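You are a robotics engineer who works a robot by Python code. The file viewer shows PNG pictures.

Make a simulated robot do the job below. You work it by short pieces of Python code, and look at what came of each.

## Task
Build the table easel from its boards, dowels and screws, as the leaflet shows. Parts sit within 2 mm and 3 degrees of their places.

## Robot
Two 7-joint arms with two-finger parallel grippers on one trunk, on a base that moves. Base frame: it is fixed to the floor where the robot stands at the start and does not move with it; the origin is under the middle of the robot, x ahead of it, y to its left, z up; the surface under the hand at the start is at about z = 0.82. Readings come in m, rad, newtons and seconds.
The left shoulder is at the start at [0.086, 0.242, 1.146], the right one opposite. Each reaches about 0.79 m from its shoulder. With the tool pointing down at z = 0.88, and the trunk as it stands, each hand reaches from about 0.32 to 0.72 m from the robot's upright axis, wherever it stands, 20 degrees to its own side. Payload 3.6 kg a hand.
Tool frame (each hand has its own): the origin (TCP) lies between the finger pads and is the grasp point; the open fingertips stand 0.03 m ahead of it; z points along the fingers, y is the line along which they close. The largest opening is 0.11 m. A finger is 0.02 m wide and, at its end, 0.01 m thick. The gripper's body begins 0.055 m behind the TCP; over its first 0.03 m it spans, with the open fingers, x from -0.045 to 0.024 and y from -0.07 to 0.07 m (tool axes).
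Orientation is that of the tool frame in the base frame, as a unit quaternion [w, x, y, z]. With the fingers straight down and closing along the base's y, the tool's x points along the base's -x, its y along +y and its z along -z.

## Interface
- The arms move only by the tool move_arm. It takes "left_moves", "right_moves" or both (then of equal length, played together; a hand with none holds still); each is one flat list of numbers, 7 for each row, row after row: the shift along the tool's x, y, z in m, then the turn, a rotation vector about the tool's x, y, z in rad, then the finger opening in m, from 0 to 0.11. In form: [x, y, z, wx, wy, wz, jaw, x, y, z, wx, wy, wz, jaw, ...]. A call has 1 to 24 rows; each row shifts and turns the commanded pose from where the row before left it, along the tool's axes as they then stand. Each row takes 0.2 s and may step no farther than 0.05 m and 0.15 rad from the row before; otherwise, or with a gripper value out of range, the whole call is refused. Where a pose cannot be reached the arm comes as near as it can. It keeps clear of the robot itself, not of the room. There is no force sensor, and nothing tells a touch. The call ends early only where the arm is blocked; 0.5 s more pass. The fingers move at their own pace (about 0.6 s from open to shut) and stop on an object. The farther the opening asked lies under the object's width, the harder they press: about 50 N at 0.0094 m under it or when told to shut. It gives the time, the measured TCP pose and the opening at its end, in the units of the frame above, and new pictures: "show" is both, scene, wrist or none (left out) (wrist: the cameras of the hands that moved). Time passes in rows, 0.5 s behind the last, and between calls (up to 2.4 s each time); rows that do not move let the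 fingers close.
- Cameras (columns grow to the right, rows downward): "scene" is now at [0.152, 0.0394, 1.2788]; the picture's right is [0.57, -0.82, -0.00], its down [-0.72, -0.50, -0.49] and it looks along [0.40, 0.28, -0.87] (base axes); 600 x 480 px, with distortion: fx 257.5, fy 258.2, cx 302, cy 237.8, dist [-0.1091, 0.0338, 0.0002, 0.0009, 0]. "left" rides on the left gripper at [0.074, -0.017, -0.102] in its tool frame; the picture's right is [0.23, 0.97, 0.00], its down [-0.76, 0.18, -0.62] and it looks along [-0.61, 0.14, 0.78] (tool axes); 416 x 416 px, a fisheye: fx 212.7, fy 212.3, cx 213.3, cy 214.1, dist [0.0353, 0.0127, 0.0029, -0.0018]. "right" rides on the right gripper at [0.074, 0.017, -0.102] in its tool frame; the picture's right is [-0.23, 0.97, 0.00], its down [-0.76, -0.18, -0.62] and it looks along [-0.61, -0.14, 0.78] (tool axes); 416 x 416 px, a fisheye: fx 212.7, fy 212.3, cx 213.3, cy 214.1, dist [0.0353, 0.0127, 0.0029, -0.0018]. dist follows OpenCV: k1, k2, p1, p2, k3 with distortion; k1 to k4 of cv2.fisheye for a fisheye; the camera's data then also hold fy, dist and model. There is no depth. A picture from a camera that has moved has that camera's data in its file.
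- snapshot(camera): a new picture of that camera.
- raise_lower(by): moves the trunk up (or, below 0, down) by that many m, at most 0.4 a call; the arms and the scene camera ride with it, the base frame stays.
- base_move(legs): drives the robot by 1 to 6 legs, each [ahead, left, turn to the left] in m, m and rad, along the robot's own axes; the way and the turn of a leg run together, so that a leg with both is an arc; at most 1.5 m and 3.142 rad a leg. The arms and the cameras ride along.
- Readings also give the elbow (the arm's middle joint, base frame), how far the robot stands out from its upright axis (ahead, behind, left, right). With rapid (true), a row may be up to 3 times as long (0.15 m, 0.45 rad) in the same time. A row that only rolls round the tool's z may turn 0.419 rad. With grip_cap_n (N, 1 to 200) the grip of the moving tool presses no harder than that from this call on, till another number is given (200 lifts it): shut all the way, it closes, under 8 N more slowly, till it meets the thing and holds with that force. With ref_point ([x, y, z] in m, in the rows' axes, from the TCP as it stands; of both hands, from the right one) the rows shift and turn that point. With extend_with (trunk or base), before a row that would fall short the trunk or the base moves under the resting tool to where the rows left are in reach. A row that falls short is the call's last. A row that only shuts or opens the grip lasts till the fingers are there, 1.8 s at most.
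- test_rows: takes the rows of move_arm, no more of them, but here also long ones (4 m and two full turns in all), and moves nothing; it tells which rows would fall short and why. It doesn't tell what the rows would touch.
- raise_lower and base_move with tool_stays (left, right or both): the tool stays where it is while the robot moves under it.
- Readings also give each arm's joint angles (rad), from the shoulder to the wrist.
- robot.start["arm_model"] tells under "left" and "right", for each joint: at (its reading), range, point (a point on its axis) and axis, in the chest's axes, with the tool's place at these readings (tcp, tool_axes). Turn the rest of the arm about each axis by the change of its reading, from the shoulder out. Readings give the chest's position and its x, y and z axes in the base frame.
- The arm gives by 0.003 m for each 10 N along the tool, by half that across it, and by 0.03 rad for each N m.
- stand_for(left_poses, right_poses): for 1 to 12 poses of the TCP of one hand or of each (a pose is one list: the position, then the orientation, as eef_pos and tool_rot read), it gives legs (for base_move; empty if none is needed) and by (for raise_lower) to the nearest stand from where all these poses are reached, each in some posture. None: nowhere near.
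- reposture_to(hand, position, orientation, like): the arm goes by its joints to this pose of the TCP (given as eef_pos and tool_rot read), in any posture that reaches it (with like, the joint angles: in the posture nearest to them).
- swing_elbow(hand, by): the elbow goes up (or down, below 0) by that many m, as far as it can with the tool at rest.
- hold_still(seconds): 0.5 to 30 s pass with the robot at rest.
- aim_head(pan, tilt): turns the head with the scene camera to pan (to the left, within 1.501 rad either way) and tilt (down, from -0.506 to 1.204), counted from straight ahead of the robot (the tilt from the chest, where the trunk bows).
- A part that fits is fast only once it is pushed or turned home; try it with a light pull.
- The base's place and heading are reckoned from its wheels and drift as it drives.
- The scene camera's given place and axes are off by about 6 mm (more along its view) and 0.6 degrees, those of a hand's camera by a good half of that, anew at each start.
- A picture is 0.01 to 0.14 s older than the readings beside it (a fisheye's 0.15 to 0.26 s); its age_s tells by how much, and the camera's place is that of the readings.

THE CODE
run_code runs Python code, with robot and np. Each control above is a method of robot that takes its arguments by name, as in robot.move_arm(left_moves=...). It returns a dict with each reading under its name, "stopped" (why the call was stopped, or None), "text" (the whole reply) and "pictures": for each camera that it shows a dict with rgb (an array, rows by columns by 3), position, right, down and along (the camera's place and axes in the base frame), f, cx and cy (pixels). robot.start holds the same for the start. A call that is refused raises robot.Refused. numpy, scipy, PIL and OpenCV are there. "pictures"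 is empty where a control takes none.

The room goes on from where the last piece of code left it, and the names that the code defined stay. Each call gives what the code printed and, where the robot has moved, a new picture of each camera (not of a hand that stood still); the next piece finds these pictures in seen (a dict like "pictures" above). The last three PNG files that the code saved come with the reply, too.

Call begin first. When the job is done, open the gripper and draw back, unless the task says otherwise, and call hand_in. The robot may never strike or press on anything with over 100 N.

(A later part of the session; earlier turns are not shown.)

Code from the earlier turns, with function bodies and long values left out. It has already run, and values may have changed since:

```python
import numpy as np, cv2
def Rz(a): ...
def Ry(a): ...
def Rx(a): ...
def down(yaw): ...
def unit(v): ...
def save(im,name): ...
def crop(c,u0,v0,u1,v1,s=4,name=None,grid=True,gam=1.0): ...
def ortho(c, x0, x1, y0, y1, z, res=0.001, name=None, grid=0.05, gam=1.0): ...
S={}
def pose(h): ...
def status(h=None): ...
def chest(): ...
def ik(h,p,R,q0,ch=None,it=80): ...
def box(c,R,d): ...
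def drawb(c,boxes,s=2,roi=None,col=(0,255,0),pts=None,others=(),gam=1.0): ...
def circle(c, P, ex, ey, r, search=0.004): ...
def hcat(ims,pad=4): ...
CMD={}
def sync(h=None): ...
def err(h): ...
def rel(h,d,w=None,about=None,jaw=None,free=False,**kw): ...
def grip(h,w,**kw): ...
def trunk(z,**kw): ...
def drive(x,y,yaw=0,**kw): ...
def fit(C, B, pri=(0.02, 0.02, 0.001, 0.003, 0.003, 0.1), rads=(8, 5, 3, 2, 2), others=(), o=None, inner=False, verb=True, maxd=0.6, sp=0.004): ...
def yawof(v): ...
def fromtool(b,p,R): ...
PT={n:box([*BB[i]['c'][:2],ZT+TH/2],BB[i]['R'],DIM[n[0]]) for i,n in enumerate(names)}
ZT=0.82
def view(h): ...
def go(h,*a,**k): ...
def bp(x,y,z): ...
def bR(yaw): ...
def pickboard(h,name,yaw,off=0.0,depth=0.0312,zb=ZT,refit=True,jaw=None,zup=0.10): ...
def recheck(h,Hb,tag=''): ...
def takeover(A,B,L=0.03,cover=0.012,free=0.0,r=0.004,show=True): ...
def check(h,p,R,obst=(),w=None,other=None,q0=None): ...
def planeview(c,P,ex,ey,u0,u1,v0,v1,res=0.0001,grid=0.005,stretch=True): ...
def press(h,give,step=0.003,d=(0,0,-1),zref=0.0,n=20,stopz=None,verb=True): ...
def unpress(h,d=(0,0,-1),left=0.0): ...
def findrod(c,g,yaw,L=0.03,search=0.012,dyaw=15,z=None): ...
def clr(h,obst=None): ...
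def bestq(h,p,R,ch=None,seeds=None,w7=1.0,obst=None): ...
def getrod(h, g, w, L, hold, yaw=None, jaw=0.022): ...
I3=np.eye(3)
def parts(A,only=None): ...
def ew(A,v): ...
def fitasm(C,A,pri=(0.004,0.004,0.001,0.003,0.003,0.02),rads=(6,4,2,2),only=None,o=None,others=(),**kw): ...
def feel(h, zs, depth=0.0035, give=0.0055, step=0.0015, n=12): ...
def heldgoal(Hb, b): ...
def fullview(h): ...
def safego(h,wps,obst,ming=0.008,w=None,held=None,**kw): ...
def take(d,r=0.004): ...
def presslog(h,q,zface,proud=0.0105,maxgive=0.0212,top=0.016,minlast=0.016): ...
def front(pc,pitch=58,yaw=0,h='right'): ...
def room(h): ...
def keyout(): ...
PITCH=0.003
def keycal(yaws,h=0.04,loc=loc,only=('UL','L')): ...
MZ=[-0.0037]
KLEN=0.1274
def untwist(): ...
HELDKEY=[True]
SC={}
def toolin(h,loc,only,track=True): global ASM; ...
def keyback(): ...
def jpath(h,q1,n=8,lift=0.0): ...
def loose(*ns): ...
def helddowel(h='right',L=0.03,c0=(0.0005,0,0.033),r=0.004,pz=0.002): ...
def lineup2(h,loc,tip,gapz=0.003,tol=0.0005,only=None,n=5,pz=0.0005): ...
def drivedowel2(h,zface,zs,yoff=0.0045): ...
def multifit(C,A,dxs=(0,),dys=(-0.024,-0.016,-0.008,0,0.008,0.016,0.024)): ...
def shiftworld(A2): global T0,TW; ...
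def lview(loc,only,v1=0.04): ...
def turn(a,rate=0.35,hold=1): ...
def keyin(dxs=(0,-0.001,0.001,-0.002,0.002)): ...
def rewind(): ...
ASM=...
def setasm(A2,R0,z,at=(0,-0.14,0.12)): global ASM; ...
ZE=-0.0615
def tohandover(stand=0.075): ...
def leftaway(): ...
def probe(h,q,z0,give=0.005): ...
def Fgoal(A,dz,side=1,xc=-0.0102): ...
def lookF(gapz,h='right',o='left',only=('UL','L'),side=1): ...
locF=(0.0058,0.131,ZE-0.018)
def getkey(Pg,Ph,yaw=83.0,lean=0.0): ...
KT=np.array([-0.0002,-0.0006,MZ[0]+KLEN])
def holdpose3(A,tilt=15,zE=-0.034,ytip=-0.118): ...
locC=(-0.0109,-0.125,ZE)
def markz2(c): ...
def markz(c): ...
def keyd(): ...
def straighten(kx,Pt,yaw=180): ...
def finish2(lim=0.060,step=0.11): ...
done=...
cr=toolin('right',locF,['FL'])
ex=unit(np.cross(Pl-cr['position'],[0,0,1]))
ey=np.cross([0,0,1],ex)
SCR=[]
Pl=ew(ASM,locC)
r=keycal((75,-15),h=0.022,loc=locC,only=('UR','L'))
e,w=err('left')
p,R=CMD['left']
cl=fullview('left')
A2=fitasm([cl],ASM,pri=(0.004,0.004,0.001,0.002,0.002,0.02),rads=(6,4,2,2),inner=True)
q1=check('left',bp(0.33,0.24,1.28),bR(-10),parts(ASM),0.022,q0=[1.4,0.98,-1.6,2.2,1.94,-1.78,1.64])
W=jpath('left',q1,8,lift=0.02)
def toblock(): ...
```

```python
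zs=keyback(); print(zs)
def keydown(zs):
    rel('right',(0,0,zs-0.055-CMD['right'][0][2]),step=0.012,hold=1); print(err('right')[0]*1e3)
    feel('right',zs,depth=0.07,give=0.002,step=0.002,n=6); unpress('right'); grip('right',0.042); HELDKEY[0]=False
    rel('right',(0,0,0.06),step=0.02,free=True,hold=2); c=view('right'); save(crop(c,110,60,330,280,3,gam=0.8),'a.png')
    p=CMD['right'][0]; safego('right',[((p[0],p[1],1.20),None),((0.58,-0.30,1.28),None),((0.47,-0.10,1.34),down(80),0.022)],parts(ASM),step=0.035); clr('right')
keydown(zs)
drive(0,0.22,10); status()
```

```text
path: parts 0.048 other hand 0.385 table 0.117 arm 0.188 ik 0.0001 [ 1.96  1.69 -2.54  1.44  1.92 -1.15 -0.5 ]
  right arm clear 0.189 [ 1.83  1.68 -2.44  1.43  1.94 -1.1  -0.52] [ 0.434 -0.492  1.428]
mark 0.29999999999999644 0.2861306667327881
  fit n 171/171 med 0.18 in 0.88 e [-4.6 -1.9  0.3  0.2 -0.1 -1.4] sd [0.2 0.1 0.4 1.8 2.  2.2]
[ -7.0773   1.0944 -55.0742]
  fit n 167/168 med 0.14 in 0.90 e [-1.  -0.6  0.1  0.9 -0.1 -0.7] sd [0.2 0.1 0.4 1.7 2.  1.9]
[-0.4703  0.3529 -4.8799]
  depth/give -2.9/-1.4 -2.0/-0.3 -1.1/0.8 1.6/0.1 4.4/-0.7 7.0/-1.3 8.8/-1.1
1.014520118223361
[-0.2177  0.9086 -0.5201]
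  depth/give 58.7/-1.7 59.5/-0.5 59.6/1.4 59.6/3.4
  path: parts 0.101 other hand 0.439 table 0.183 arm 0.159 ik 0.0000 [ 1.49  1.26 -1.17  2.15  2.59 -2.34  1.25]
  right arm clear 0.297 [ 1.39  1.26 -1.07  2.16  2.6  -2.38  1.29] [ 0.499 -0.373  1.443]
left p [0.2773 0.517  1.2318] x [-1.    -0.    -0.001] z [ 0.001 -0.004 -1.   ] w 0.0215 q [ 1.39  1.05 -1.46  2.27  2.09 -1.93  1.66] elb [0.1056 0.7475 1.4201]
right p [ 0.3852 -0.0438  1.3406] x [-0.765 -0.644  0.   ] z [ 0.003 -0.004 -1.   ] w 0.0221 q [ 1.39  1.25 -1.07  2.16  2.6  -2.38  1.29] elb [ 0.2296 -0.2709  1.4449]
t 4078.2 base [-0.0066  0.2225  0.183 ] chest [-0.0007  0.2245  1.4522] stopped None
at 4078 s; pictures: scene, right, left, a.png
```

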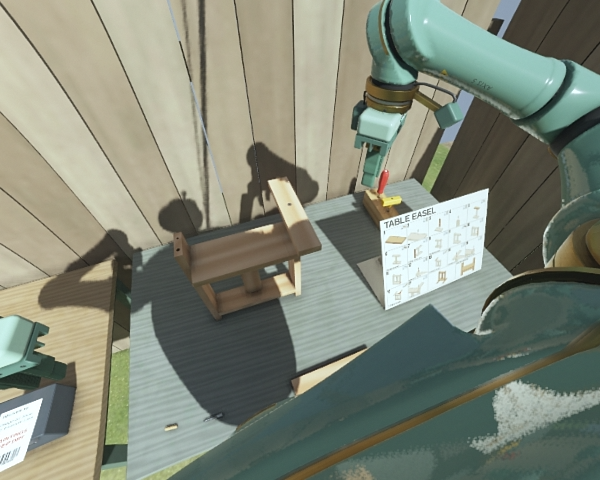

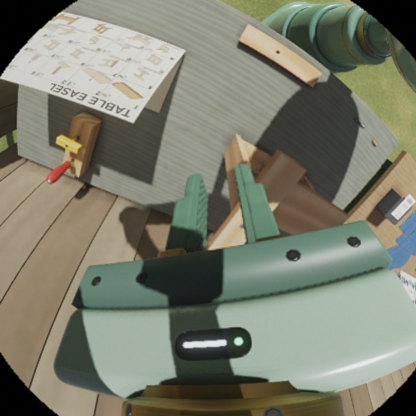

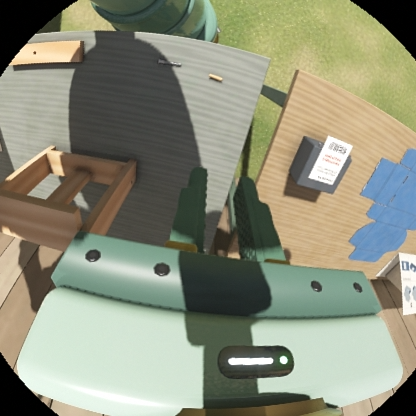

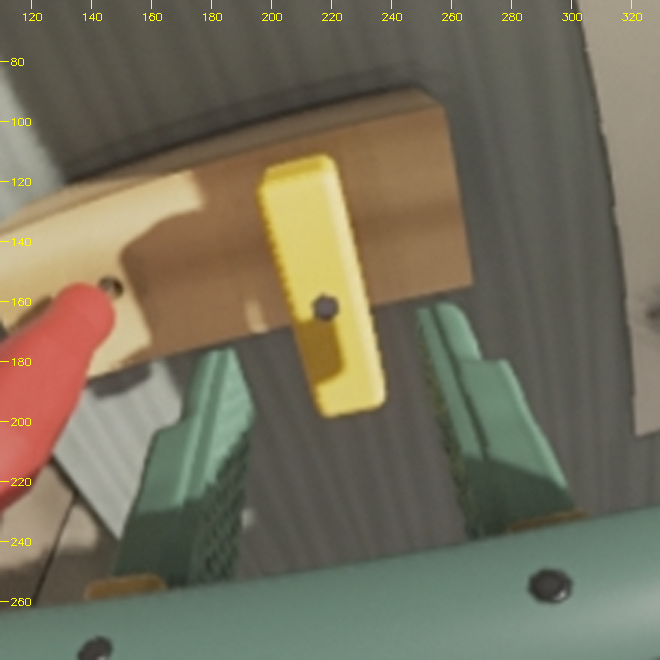

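```python
cl=fullview('left'); A2=multifit([cl],ASM,dxs=(-0.005,0.005),dys=(-0.008,0,0.008)); shiftworld(A2)
safego('left',[((0.25,0.46,1.0),down(0))],parts(ASM)+loose(),hold=2)
c=fullview('left'); save(ortho(c,0.17,0.27,0.34,0.54,0.824,0.0002,grid=0.02),'a.png')
print(findrod(c,(0.225,0.50),83,0.03,0.01,15)[:3]); print(findrod(c,(0.208,0.394),90,0.05,0.01,15)[:3])
```

```text
multifit 0.70(0,-1) 0.70(-0,-1) 0.70(0,-1) 0.70(0,-1) 0.70(0,-1) 0.70(0,-1)
  world moved [0.2 0.8] turn 4.9
  path: parts 0.152 other hand 0.421 table 0.150 arm 0.187 ik 0.0000 [ 0.84  0.79 -1.6   1.97  1.3  -1.53  1.56]
(array([0.2238, 0.5   , 0.824 ]), 84.5, 0.24654357135295868)
(array([0.2112, 0.3936, 0.824 ]), 85.5, 0.26914480328559875)
at 4080 s; pictures: scene, left, a.png
```

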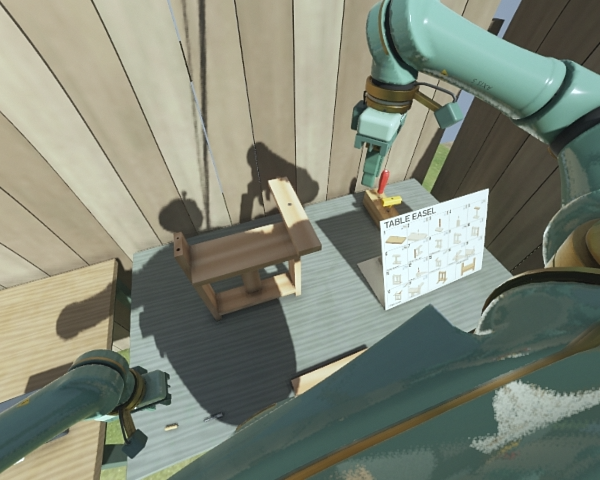

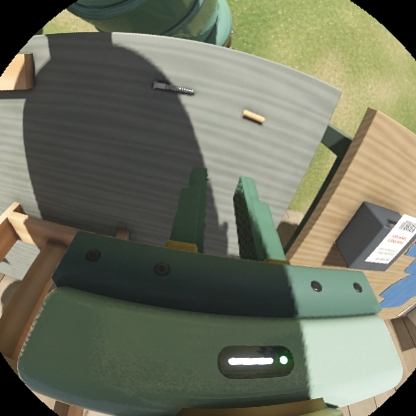

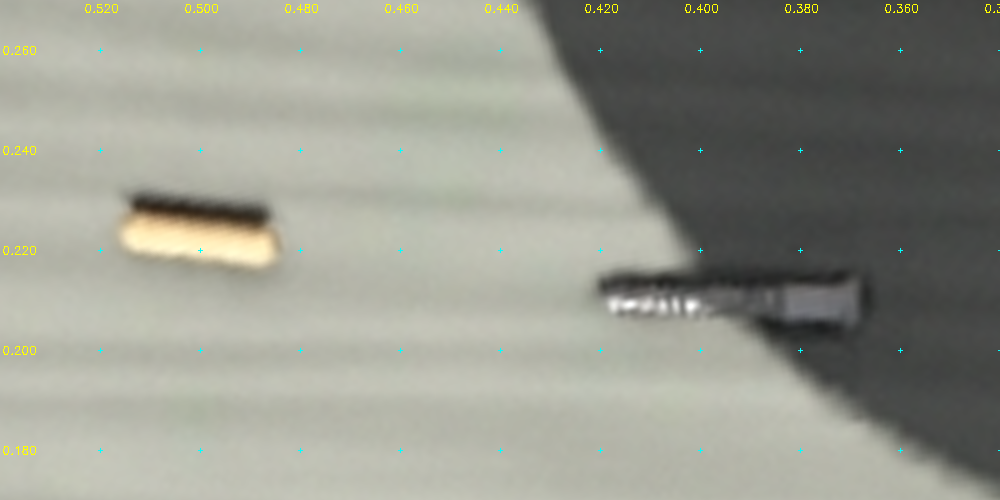

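```python
im=getrod('left',np.array([0.2228,0.500]),-96,0.03,-0.015); save(im,'rod.png')
rel('left',(0,0,0.06),free=True); trunk(1.53)
tohandover(); d,im=takeover('left','right'); save(im,'a.png')
pA,RA=pose('left'); pB,RB=pose('right'); rd=(pA+RA@np.array([-0.015,0,0.0265])-pB)@RB; print('by readings',(rd*1e3).round(1))
```

```text
rod [0.2224 0.5008 0.824 ] -98.0 0.25
  cyl n 48 med 0.32 c [222.7 501.2 824. ] a [-0.135 -0.991  0.   ]
 picked; off by [ 0.7 -0.2 -1.2] width 0.006
  path: parts 0.174 other hand 0.285 table 0.522 arm 0.271 ik 0.0000 [ 1.21  0.89 -1.18  2.02  2.16 -1.27  1.35]
  path: parts 0.131 other hand 0.089 table 0.196 arm 0.174 ik 0.0000 [ 1.04  0.65 -1.23  1.93  1.82 -1.16 -0.15]
  cyl n 42 med 0.10 c [ 2.   0.7 57.1] a [0.003 0.029 1.   ]
 shift [ 2.   0.2 24.1]
by readings [ 0.7 -0.3 57.5]
at 4097 s; pictures: scene, right, left, rod.png, a.png
```

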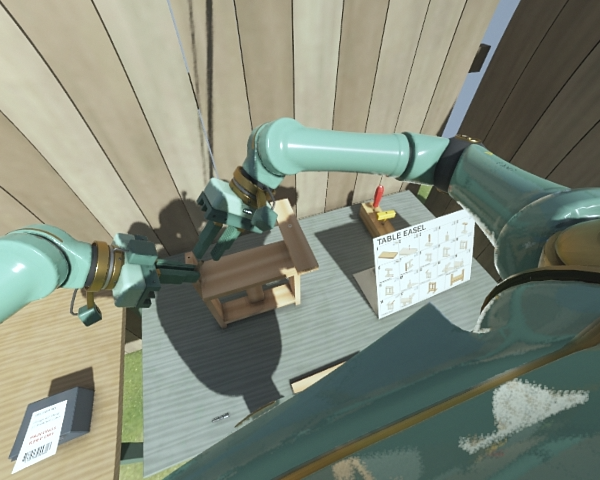

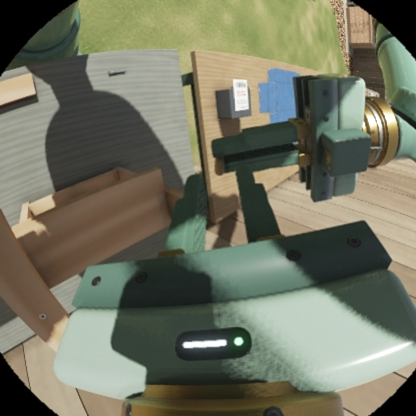

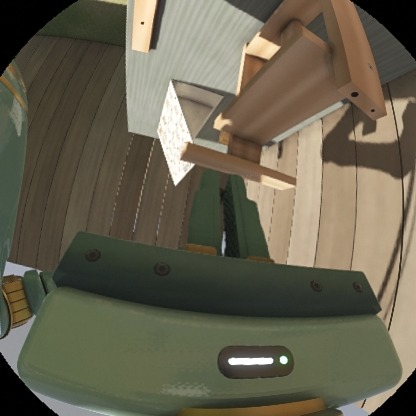

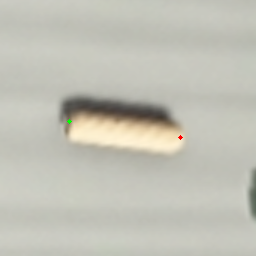

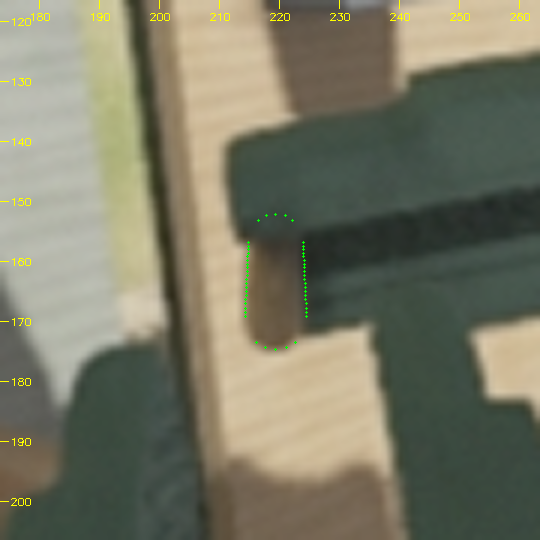

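```python
take(d-RB[:,0]*0.0008); leftaway()
loc=(-0.0283,-0.131,ZE); P=ew(ASM,loc); Rr=down(50); zface=1.1626
safego('right',[((0.43,0.29,1.30),Rr),((P[0]+0.01,P[1]+0.005,1.265),Rr)],parts(ASM),step=0.03,hold=2)
tip,da,im=helddowel(); print(tip); save(im,'a.png')
cr=toolin('right',loc,['UR','L'],track=False); print(SC['dev']*1e3)
for xe,r_ in ((-0.028,0.004),(0.0061,0.0025)):
    P2,sc,im=circle(cr,ew(ASM,(xe,-0.131,ZE)),(1,0,0),(0,1,0),r_,0.004); print(((P2-ASM['p'])@ASM['R']*1e3).round(1),sc)
safego('right',[(P+[0,0,0.047+0.02],Rr)],parts(ASM),step=0.03,hold=2)
tip=np.array([0.5*(tip[0]+0.0003),0,0.5*(tip[2]+0.048)])
d,A2,c=lineup2('right',loc,tip,gapz=0.004,only=['UR','L'])
save(crop(c,180,130,260,220,8,gam=0.6),'b.png'); status('right')
```

```text
taken 0.0063
  path: parts 0.184 other hand 0.046 table 0.349 arm 0.183 ik 0.0000 [ 1.1   0.9  -1.5   2.1   1.71 -1.76  1.57]
  path: parts 0.072 other hand 0.110 table 0.415 arm 0.139 ik 0.0000 [ 1.4  -0.03 -1.53  0.94  1.98 -1.82  0.86]
  cyl n 16 med 0.15 c [-0.   0.  33.6] a [-0.042 -0.001  0.999]
[-0.0006  0.      0.0486]
[1.9365 0.47   0.4242]
[ -28.  -131.1  -61.5] 0.4999017119407654
[   5.7 -131.   -61.5] 0.5113229155540466
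  path: parts 0.037 other hand 0.121 table 0.380 arm 0.139 ik 0.0000 [ 1.35 -0.01 -1.57  0.99  1.92 -1.75  0.86]
  hole from tip [ -0.2   1.6 -19.1] z 0.5
  hole from tip [-0.5 -0.6 -4.4] z 0.1
  hole from tip [-0.2  0.4 -3.8] z -0.6
right p [0.4822 0.3296 1.2136] x [-0.644 -0.765 -0.002] z [ 0.002  0.001 -1.   ] w 0.0063 q [ 1.32 -0.01 -1.57  0.98  1.87 -1.72  0.84] elb [0.3495 0.0777 1.451 ]
t 4112.3 base [-0.0066  0.2208  0.1888] chest [-0.0043  0.2222  1.5288] stopped None
at 4112 s; pictures: scene, right, left, a.png, b.png
```

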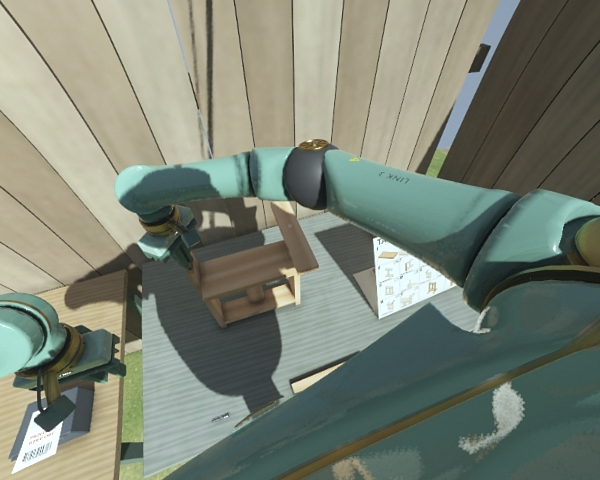

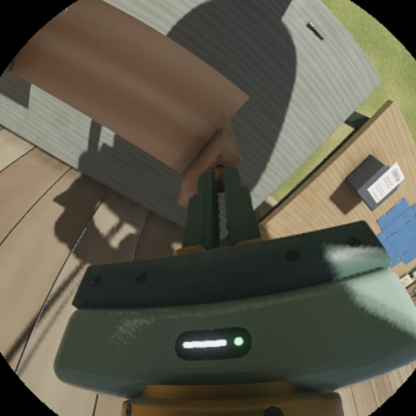

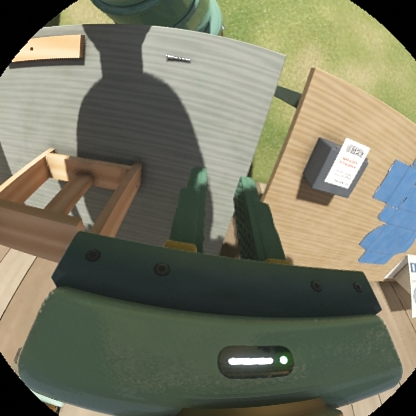

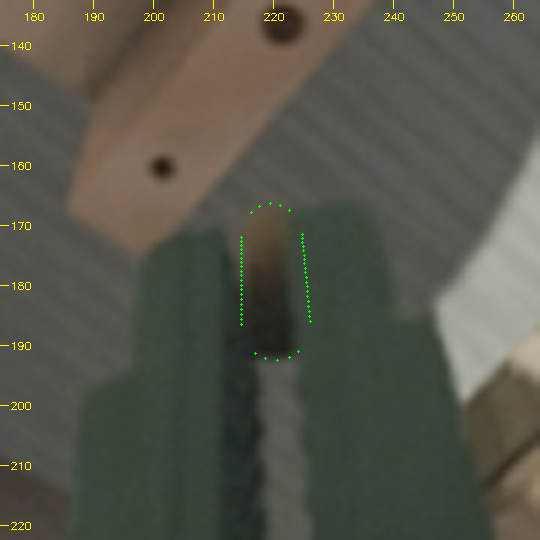

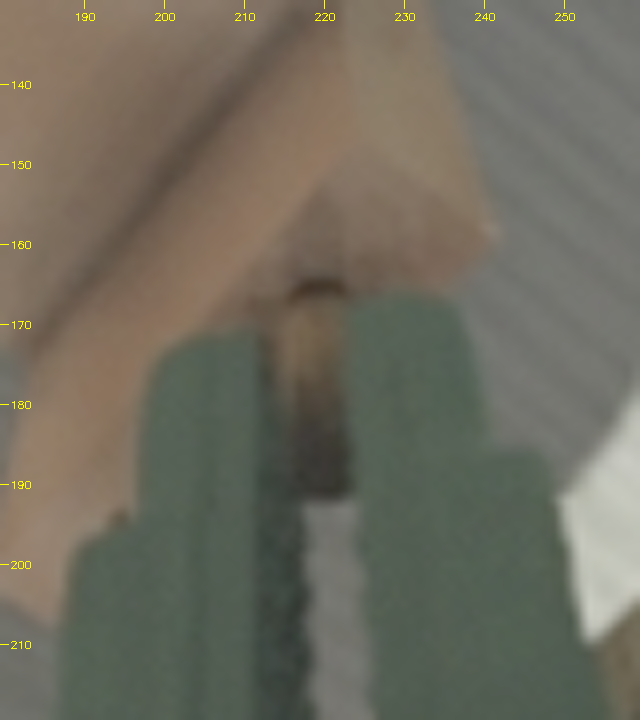

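```python
rel('right',-CMD['right'][1][:,0]*0.0009,hold=2)
zs=zface+tip[2]
ok=feel('right',zs); print(ok,err('right'))
if ok:
    qF=drivedowel2('right',zface,zs)
    grip('right',0.0)
    z1=probe('right',qF,zface+0.010)
    go('right',[((qF[0]+0.032,qF[1],zface+0.05),down(50))],hold=1)
    z2=probe('right',ew(A2,(0.006,-0.131,ZE)),zface); print('proud',(z1-z2)*1e3)
```

```text
depth/give -2.2/-0.3 0.1/-1.1 0.1/0.4 1.9/0.1 2.5/1.0 2.7/2.3 3.3/3.2 5.8/2.2
True (array([-0.0004, -0.0005,  0.0022]), array([ 0.0009, -0.0031, -0.0007]))
  (z,give) -5.6/4.9 -5.9/7.1 -7.7/7.7 -9.9/7.3 lat [ 0.1 -0.4]
  proud/give 19.9/-2.1 19.6/0.6 19.5/3.5 19.4/6.4 18.7/8.7 17.7/10.7 16.2/12.2 14.6/12.1 14.7/13.7 13.3/13.8 13.0/15.0 13.3/16.8 11.9/16.9 11.8/18.3 11.3/19.3 10.8/20.3 9.2/20.0 lat [-0.2  0.2] [ -2. -14.   1.] w 0.0 end 9.2
  probe [2.4 2.1 0.5 0.4 0.3 0.3]
  probe [ 1.9 -0.2 -0.4 -0.4 -0.4 -0.4]
proud 10.700000000000154
at 4147 s; pictures: scene, right
```

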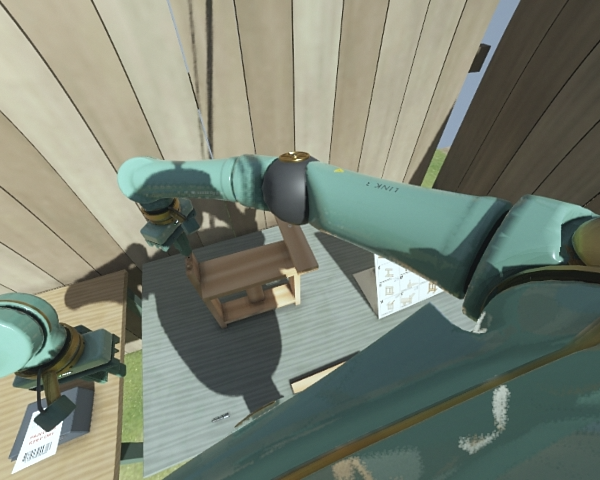

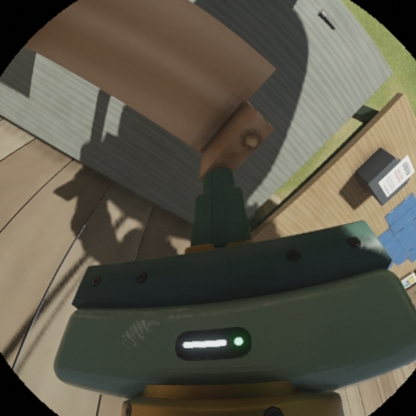

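```python
rel('right',(0,0,0.015),hold=0)
go('right',[((qF[0],qF[1],zface+0.055),down(50))],hold=2)
presslog('right',qF,zface,top=0.014,minlast=0.0205,maxgive=0.0218)
z1=probe('right',qF,zface+0.010); print((z1-z2)*1e3)
```

```text
proud/give 12.3/1.3 10.1/2.1 9.9/4.9 9.9/7.9 9.9/10.9 9.8/13.8 9.8/15.3 9.8/16.8 9.3/17.8 9.3/19.3 9.3/20.8 lat [-0.8  0.1] [ -2. -14.  -1.] w 0.0 end 9.3
  probe [ 1.6  0.1 -0.2 -0.4 -0.4 -0.4]
10.000000000000009
at 4162 s; pictures: scene, right
```

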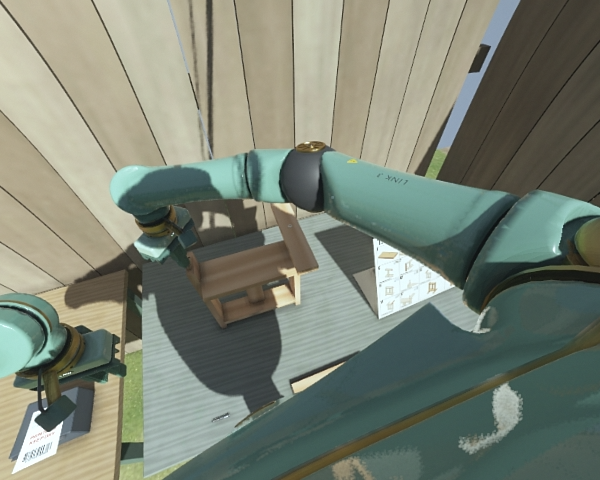

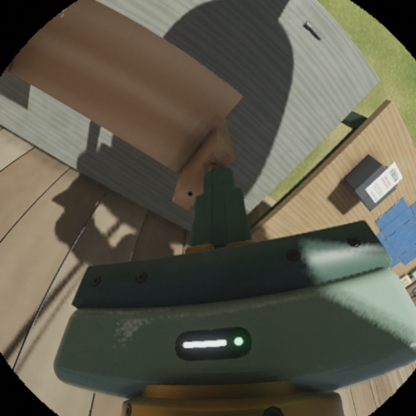

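```python
setasm(A2,Rx(180),ZT+0.2811,at=(0,-0.131,ZE))
OB=parts(ASM)+loose()
safego('right',[(CMD['right'][0]+[0,0,0.06],None),((0.40,0.15,1.30),down(70)),((0.32,0.02,1.30),down(88),0.075)],OB)
drive(-0.06,0.20,5); trunk(1.42)
b=PT['F2']
safego('right',[((0.24,0.06,1.10),down(90)),((b['c'][0]+0.004,b['c'][1]+0.03,0.97),down(90.7))],OB,hold=2); status()
c=fullview('right'); b=fit(c,b,pri=(0.007,0.007,0.001,0.003,0.003,0.05),rads=(12,7,3,2,2),inner=True); print(b)
Pc=b['c']+b['R']@[0.016,0,0.009]; P2,sc,im=circle(c,Pc,b['R'][:,0],b['R'][:,1],0.005,0.005); print(((P2-b['c'])@b['R']*1e3).round(1),sc)
save(drawb(c,[b],2,(0,0,416,416)),'a.png')
```

```text
ASM [0.5096 0.1988 1.1011] yaw -1.14
  path: parts 0.045 other hand 0.116 table 0.388 arm 0.134 ik 0.0000 [ 1.31  1.18 -1.46  2.43  2.02 -1.9   0.49]
  path: parts 0.076 other hand 0.251 table 0.120 arm 0.113 ik 0.0000 [ 0.77  0.68 -1.63  2.07  1.24 -1.68  0.49]
left p [0.2614 0.4371 1.0892] x [-0.994  0.106 -0.002] z [ 0.002  0.002 -1.   ] w 0.0222 q [ 1.15  0.91 -1.56  2.12  1.69 -1.72  1.58] elb [0.1226 0.6847 1.3309]
right p [0.1994 0.0825 0.9695] x [ 0.012 -1.    -0.004] z [-0.001  0.004 -1.   ] w 0.0754 q [ 0.78  0.68 -1.64  2.07  1.24 -1.67  0.49] elb [ 0.1824 -0.1957  1.2311]
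t 4171.5 base [-0.0605  0.2032  0.0748] chest [-0.0524  0.2021  1.4207] stopped None
  fit n 137/137 med 0.06 in 0.96 e [ 2.8  3.9 -0.1 -0.3 -0.1 -9.6] sd [0.1 0.6 0.6 2.9 3.  1.3]
{'c': array([0.1982, 0.0572, 0.8289]), 'R': array([[ 0.003 ,  1.    , -0.0001],
       [-1.    ,  0.003 ,  0.0003],
       [ 0.0003,  0.0001,  1.    ]]), 'd': array([0.24 , 0.05 , 0.018])}
[15.3 -0.4  9. ] 0.4252147078514099
at 4172 s; pictures: scene, right, left, a.png
```

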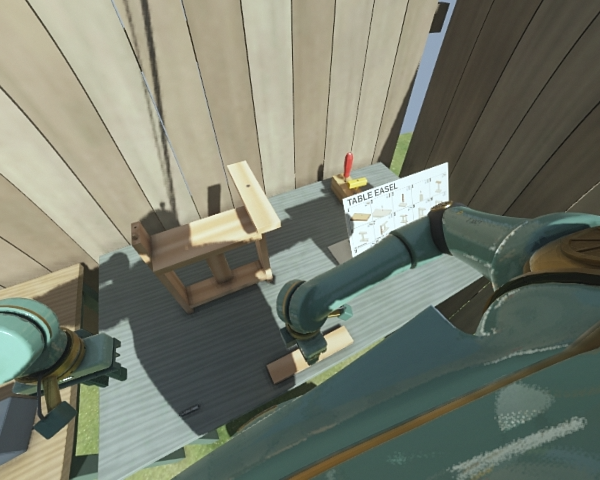

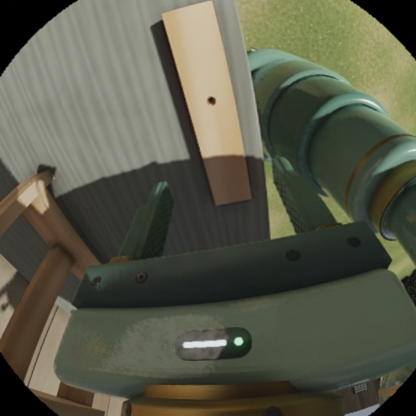

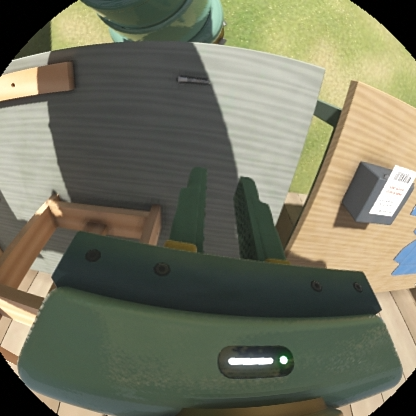

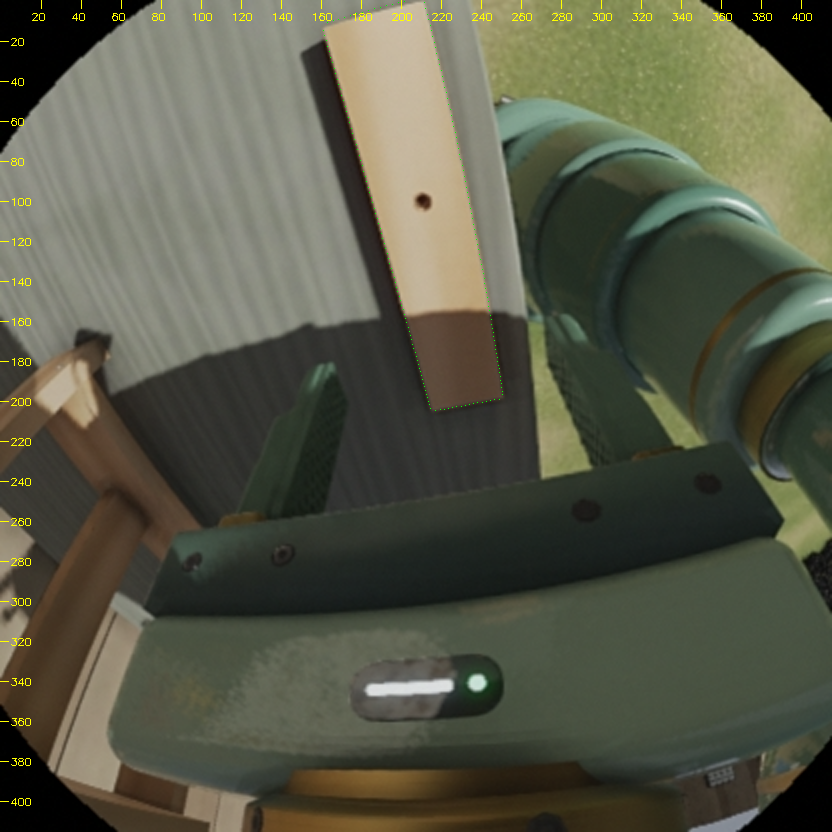

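```python
PT['F2']=box(np.r_[b['c'][:2],0.829],Rz(yawof(b['R'][:,0])+180),b['d'])
HbF=pickboard('right','F2',90.2,off=0.018,jaw=0.07,zup=0.06)
rel('right',(0,0,0.015),step=0.006,hold=2); HbF=recheck('right',HbF,'lifted')
LOOSE=[]
def loose(*ns): return [PT[n] for n in (ns or LOOSE)]
pg,Rg=heldgoal(HbF,Fgoal(ASM,0.035,-1)); print(pg,yawof(-Rg[:,0]))
print(ik('right',pg,Rg,[1.3,0,-1.5,0.9,1.9,-1.7,-1.3]))
c_,C_=chest()
for dz in (0.0,0.06,0.1): print(dz,ik('right',pg-[0,0,0.05],Rg,[1.3,0,-1.5,0.9,1.9,-1.7,-1.3],ch=(c_+[0,0,dz],C_)))
```

```text
fit n 100/100 med 0.06 in 1.00 e [ 1.9  1.   1.2 -0.2 -0.1 -2.6] sd [0.1 0.7 0.4 2.8 3.  1.3]
 at [0.2003 0.0765 0.8498] grip 0.0495
 in hand [20.3  0.  21.2]
 in hand lifted 0.0495 [20.3  0.1 21.1] turned [ 0. -3. -0.]
[0.4816 0.3302 1.2275] 179.19822238047888
(array([ 1.5833, -0.3714, -1.5715,  0.3844,  2.1536, -1.8615, -1.6994]), np.float64(0.012760730944295643))
0.0 (array([ 1.487 , -0.3714, -1.5714,  0.3789,  2.0405, -1.7608, -1.7488]), np.float64(0.014569837404642958))
0.06 (array([ 1.3407, -0.3714, -0.8604,  0.1   ,  1.1895, -1.6699, -1.9401]), np.float64(0.04016790769482443))
0.1 (array([ 1.2705, -0.3714, -0.9835,  0.1   ,  1.2242, -1.5801, -1.9686]), np.float64(0.06793844876631193))
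at 4176 s; pictures: scene, right
```

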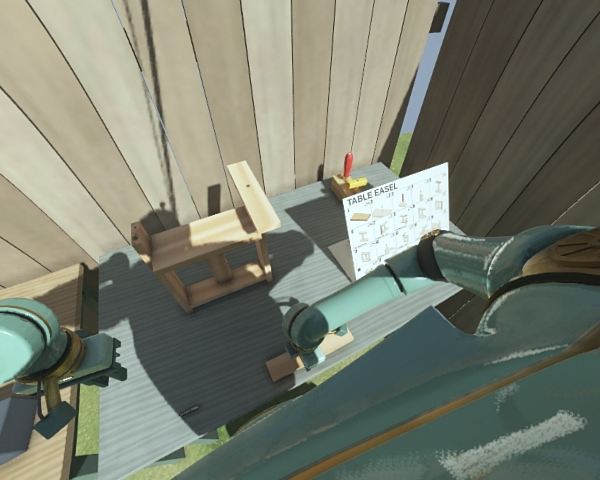

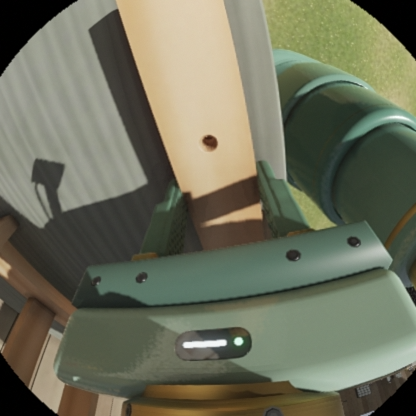

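```python
rel('right',(0,0,0.01),hold=0)
drive(0.0,0.25,10); HbF=recheck('right',HbF,'driven'); status()
cl=fullview('left'); A2=multifit([cl],ASM,dxs=(0,),dys=(-0.006,0.006)); shiftworld(A2)
OB=parts(ASM); p,R=CMD['right']; y0=yawof(-R[:,0])
W=[((p[0]+0.02,p[1]-0.02,0.95),None),((0.31,0.09,1.13),down(90))]
safego('right',W,OB,held=[HbF],step=0.025,ming=0.01); trunk(1.53); HbF=recheck('right',HbF,'raised')
pg,Rg=heldgoal(HbF,Fgoal(ASM,0.035,-1))
W=[((0.34,0.12,1.27),down(95)),((0.42,0.22,1.265),down(135)),((pg[0],pg[1],1.25),Rg),(pg,Rg)]
safego('right',W,OB,held=[HbF],step=0.025,rstep=0.1,hold=2); HbF=recheck('right',HbF,'carried'); status()
```

```text
in hand driven 0.0495 [20.3  0.1 21.1] turned [-0.  0.  0.]
left p [0.2987 0.5157 1.0896] x [-1.     0.007 -0.   ] z [ 0.     0.002 -1.   ] w 0.0222 q [ 1.15  0.91 -1.56  2.12  1.69 -1.72  1.58] elb [0.1326 0.747  1.3276]
right p [0.2725 0.1503 0.8752] x [ 0.101 -0.995  0.002] z [ 0.001 -0.002 -1.   ] w 0.0495 q [ 0.64  0.6  -1.65  1.75  1.02 -1.4   0.29] elb [ 0.2536 -0.1089  1.197 ]
t 4178.2 base [-0.0004  0.248   0.1818] chest [0.0092 0.2469 1.4201] stopped None
  multifit 0.64(-0,-2) 0.63(-0,-2)
  world moved [0.4 1.8] turn 2.8
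  path: parts 0.010 other hand 0.264 table 0.043 arm 0.031 ik 0.0000 [ 1.14  1.   -1.5   2.41  1.78 -1.88  0.62]
Traceback (most recent call last):
  File "code382", line 6, in <module>
    safego('right',W,OB,held=[HbF],step=0.025,ming=0.01); trunk(1.53); HbF=recheck('right',HbF,'raised')
    ~~~~~~^^^^^^^^^^^^^^^^^^^^^^^^^^^^^^^^^^^^^^^^^^^^^^
RuntimeError: too near
at 4178 s; pictures: scene, right, left
```

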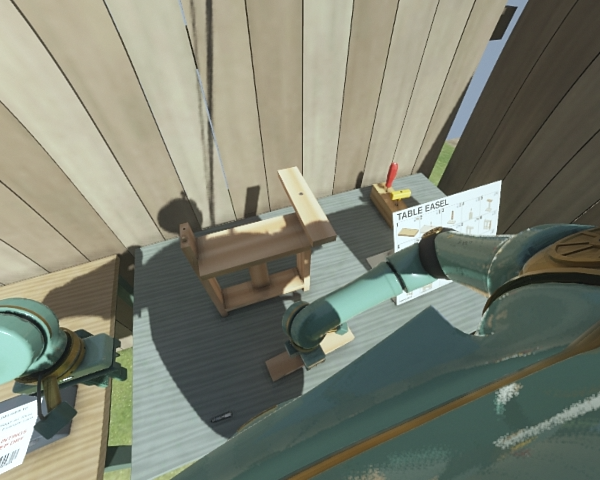

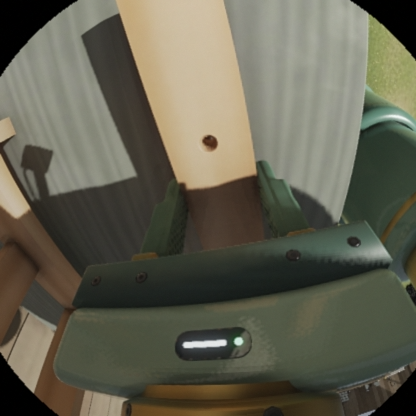

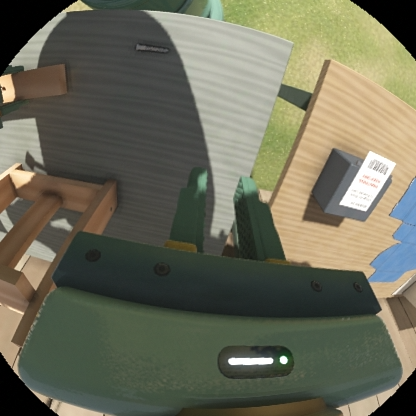

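```python
W=[((0.275,0.185,0.93),None),((0.29,0.20,1.12),down(90))]
safego('right',W,OB,held=[HbF],step=0.025,ming=0.02); trunk(1.53); HbF=recheck('right',HbF,'raised'); status('right')
pg,Rg=heldgoal(HbF,Fgoal(ASM,0.035,-1))
W=[((0.31,0.20,1.265),down(92)),((0.40,0.25,1.265),down(130)),((pg[0],pg[1],1.25),Rg),(pg,Rg)]
safego('right',W,OB,held=[HbF],step=0.025,rstep=0.1,hold=2,ming=0.015); HbF=recheck('right',HbF,'carried'); status()
```

```text
path: parts 0.070 other hand 0.163 table 0.038 arm 0.029 ik 0.0000 [ 1.14  0.57 -1.54  2.27  1.82 -2.02  0.96]
 in hand raised 0.0495 [20.3 -0.1 22.2] turned [-1.  6.  1.]
right p [0.2902 0.2008 1.2299] x [ 0.002 -1.     0.002] z [ 0.001 -0.002 -1.   ] w 0.0495 q [ 1.46  0.54 -1.87  2.25  1.75 -1.62  0.86] elb [ 0.3663 -0.0666  1.4911]
t 4182.8 base [-0.0002  0.2484  0.1847] chest [0.0045 0.2495 1.5296] stopped None
  path: parts 0.035 other hand 0.105 table 0.378 arm 0.151 ik 0.0002 [ 1.3   0.11 -1.51  1.18  1.87 -1.8  -1.31]
 in hand carried 0.0495 [20.3 -0.  21.9] turned [ 0.  0. -0.]
left p [0.2976 0.5176 1.197 ] x [-1.     0.004 -0.004] z [ 0.004  0.001 -1.   ] w 0.0222 q [ 1.17  0.9  -1.59  2.1   1.69 -1.69  1.57] elb [0.133  0.7472 1.4438]
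right p [0.4824 0.3297 1.2299] x [ 1.    -0.01  -0.001] z [-0.001  0.006 -1.   ] w 0.0495 q [ 1.31  0.11 -1.51  1.18  1.88 -1.8  -1.32] elb [0.366  0.0639 1.4487]
t 4187.4 base [-0.0002  0.2485  0.1847] chest [0.0044 0.2497 1.5297] stopped None
at 4187 s; pictures: scene, right, left
```

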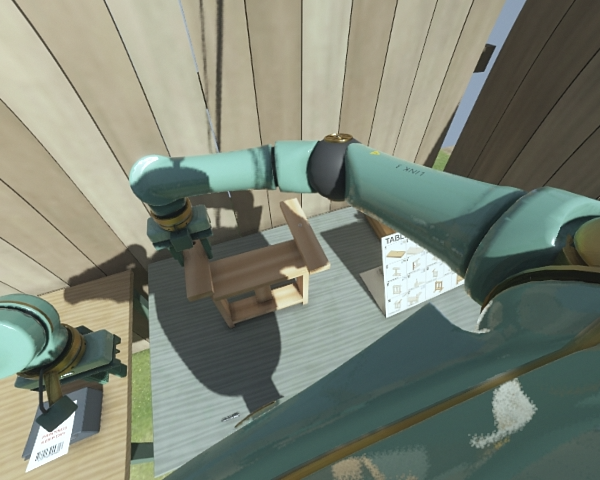

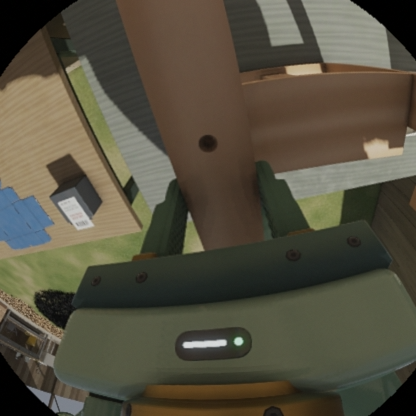

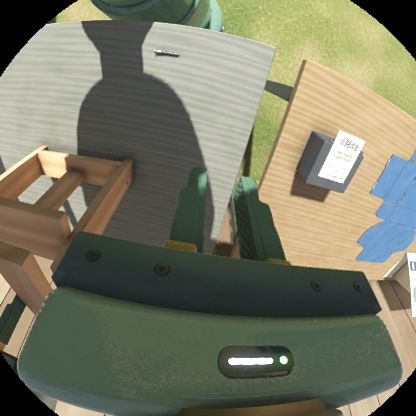

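```python
bF=fromtool(HbF,*pose('right')); OB=parts(ASM)+[bF,Fgoal(ASM,0,-1)]
Pd=ew(ASM,loc); cand=[]
for yaw in (-40,-52,-65):
  for dist in (0.21,0.235):
    pc=Pd+[0,0,-0.025]-Rz(yaw)[:,0]*dist
    p,R=front(pc,68,yaw,'left'); q=bestq('left',p,R,seeds=8); print(yaw,dist,pc.round(3))
    if q is not None: check('left',p,R,OB,0.09,q0=q)
```

```text
-40 0.21 [0.323 0.465 1.138]
 left q [ 0.39  0.65 -0.97  1.76  0.81 -0.32  0.03] err 0.0000 other hand 0.060 table 0.281 leaflet 0.515 arm 0.669 parts -0.008 arm 0.132
-40 0.235 [0.304 0.481 1.138]
 left q [ 0.33  0.72 -0.94  1.82  0.83 -0.3  -0.  ] err 0.0000 other hand 0.074 table 0.281 leaflet 0.533 arm 0.689 parts -0.003 arm 0.155
-52 0.21 [0.355 0.496 1.138]
 left q [ 0.63  0.7  -1.18  1.59  1.99 -0.32 -1.04] err 0.0000 other hand 0.056 table 0.281 leaflet 0.528 arm 0.694 parts -0.003 arm 0.149
-52 0.235 [0.339 0.515 1.138]
 left q [ 0.57  0.76 -1.11  1.63  2.04 -0.36 -1.09] err 0.0000 other hand 0.070 table 0.281 leaflet 0.549 arm 0.716 parts 0.014 arm 0.172
-65 0.21 [0.395 0.521 1.138]
 left q [ 1.08  0.65 -1.77  1.33 -0.2   0.56  0.95] err 0.0001 other hand 0.050 table 0.281 leaflet 0.541 arm 0.714 parts 0.009 arm 0.171
-65 0.235 [0.385 0.543 1.138]
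 left q [ 1.08  0.71 -1.77  1.35 -0.21  0.6   0.92] err 0.0001 other hand 0.064 table 0.281 leaflet 0.565 arm 0.737 parts 0.031 arm 0.194
at 4187 s; pictures: none, as the robot has not moved
```

```python
pc=Pd+[0,0,-0.025]-Rz(-56)[:,0]*0.235; p,R=front(pc,66,-56,'left')
W=[((0.32,0.53,1.19),Rz(-35)@Ry(-30)@down(0),0.09),(p-R[:,2]*0.05,R),(p,R)]
safego('left',W,OB,ming=0.012,w=0.09,hold=2); status('left')
Pm=ew(ASM,(-0.0283,-0.131,ZE))
lookF2=lambda g: lookF(g,only=('UR','L','FL'),side=-1)
d,w,A2,bF2,C2=lookF2(0.035)
c=C2[0]; Pc=bF2['c']-bF2['R'][:,2]*0.009; im0=planeview(c,Pc,-bF2['R'][:,0],-bF2['R'][:,1],-0.04,0.04,-0.015,0.015,0.0001)
rel('right',d+[0,0,-0.019],w=w,about=Pm+[0,0,0.035],step=0.01,hold=3)
for i in range(3):
    HbF=recheck('right',HbF); d,w,A2,bF2,C2=lookF2(0.016)
    if np.abs(d).max()<0.0006 and np.abs(w).max()<0.006: break
    if i<2: rel('right',d*0.8,w=w*0.8,about=Pm+[0,0,0.016],hold=3)
c=C2[0]; Pd=ew(A2,loc); ex=unit(np.cross(Pd-c['position'],[0,0,1]))
save(np.vstack([im0,planeview(c,Pd,ex,(0,0,1),-0.04,0.04,-0.008,0.03,0.0001)]),'b.png'); save(drawb(C2[0],parts(A2)+[bF2],2,(0,0,416,416),gam=0.8),'a.png'); print(ex)
```

```text
path: parts 0.019 other hand 0.070 table 0.282 arm 0.153 ik 0.0003 [ 0.7   0.76 -1.25  1.56  2.26 -0.41 -1.24]
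left p [0.4374 0.434  1.1656] x [-0.226  0.339 -0.913] z [ 0.514 -0.755 -0.407] w 0.0906 q [ 0.67  0.75 -1.2   1.55  2.21 -0.44 -1.2 ] elb [0.1002 0.7105 1.344 ]
t 4191.8 base [-0.0002  0.2484  0.1847] chest [0.0045 0.2495 1.5297] stopped None
  jfit v0g0:643/0.16 v0g1:89/0.11 v1g0:211/0.17 v1g1:50/0.06 v2g0:402/0.16 v2g1:70/0.10
  to goal [ 0.9  3.7 -1.4] turn [-3.2 -0.6 -1.9] sd [0.9 0.5 0.4 5.9 3.9 3. ]
 in hand  0.0495 [20.3  0.  21.7] turned [ 0. -3. -1.]
  jfit v0g0:642/0.17 v0g1:111/0.12 v1g0:174/0.12 v1g1:50/0.06 v2g0:392/0.15 v2g1:69/0.13
  to goal [-0.  -0.3  0. ] turn [3.1 2.2 6. ] sd [0.8 0.7 0.3 5.2 2.8 3.1]
[-0.8201 -0.5722  0.    ]
at 4193 s; pictures: scene, right, left, b.png, a.png
```

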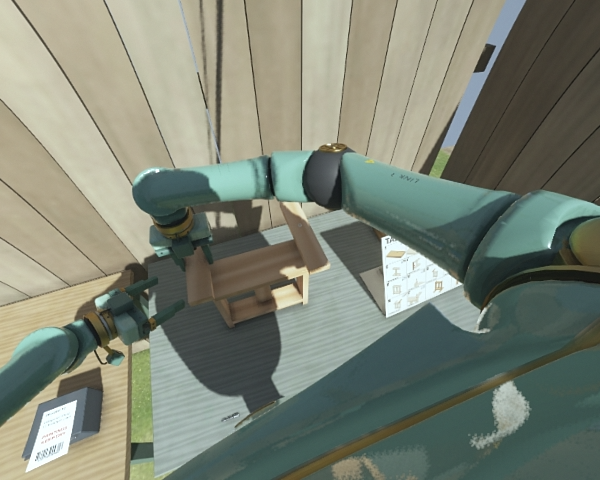

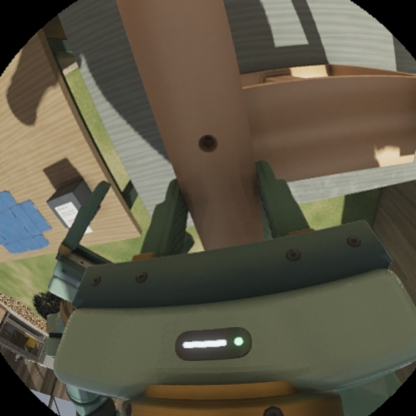

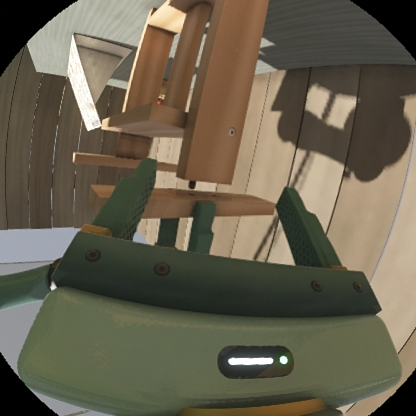

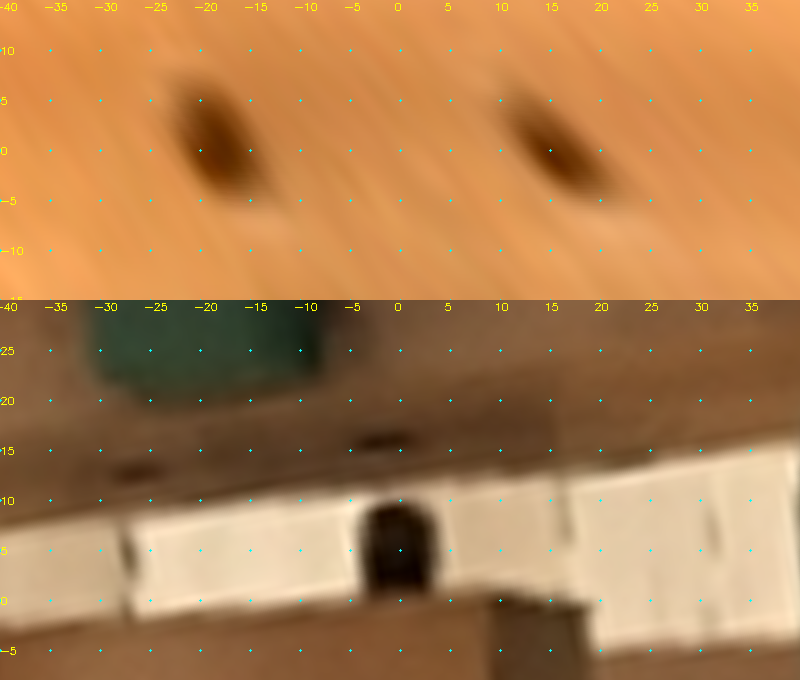

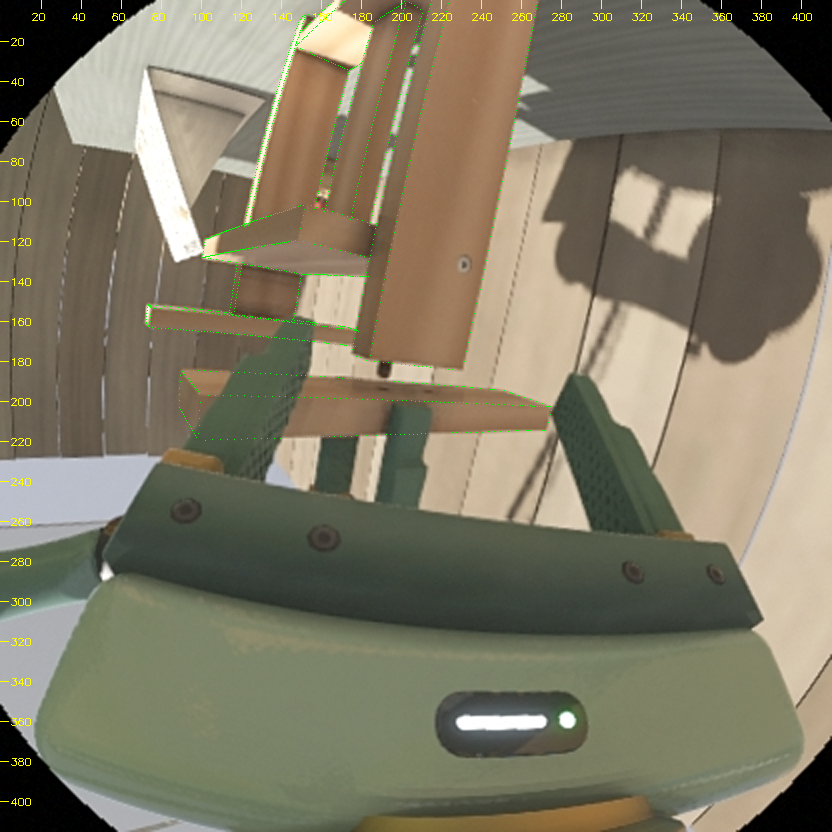

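```python
zs=pose('right')[0][2]+d[2]-0.006
rel('right',(-0.0009,-0.0007,-0.003),w=w*0.7,about=Pm+[0,0,0.016],hold=2)
ok=feel('right',zs,depth=0.004,give=0.004,step=0.0012); print(ok,err('right'))
HbF=recheck('right',HbF); d,w,A2,bF2,C2=lookF2(0.0)
c=C2[0]; Pd=ew(A2,loc); ex=unit(np.cross(Pd-c['position'],[0,0,1]))
save(planeview(c,Pd,ex,(0,0,1),-0.04,0.04,-0.008,0.03,0.0001),'b.png')
```

```text
depth/give -2.1/0.6 -0.1/-0.2 1.8/-0.9 2.3/-0.2 2.9/0.4 3.2/1.3 3.5/2.2 5.4/1.5
True (array([-0.0012, -0.0008,  0.0015]), array([-0.0028, -0.003 , -0.0005]))
 in hand  0.0495 [20.3 -0.  21.9] turned [-0.  2.  1.]
  jfit v0g0:637/0.15 v0g1:120/0.14 v1g0:163/0.16 v1g1:52/0.06 v2g0:372/0.15 v2g1:68/0.12
  to goal [ 0.2 -0.4 -4.9] turn [ 7.2  1.9 -3.2] sd [0.8 0.7 0.3 5.4 2.5 2.9]
at 4198 s; pictures: scene, right, b.png
```

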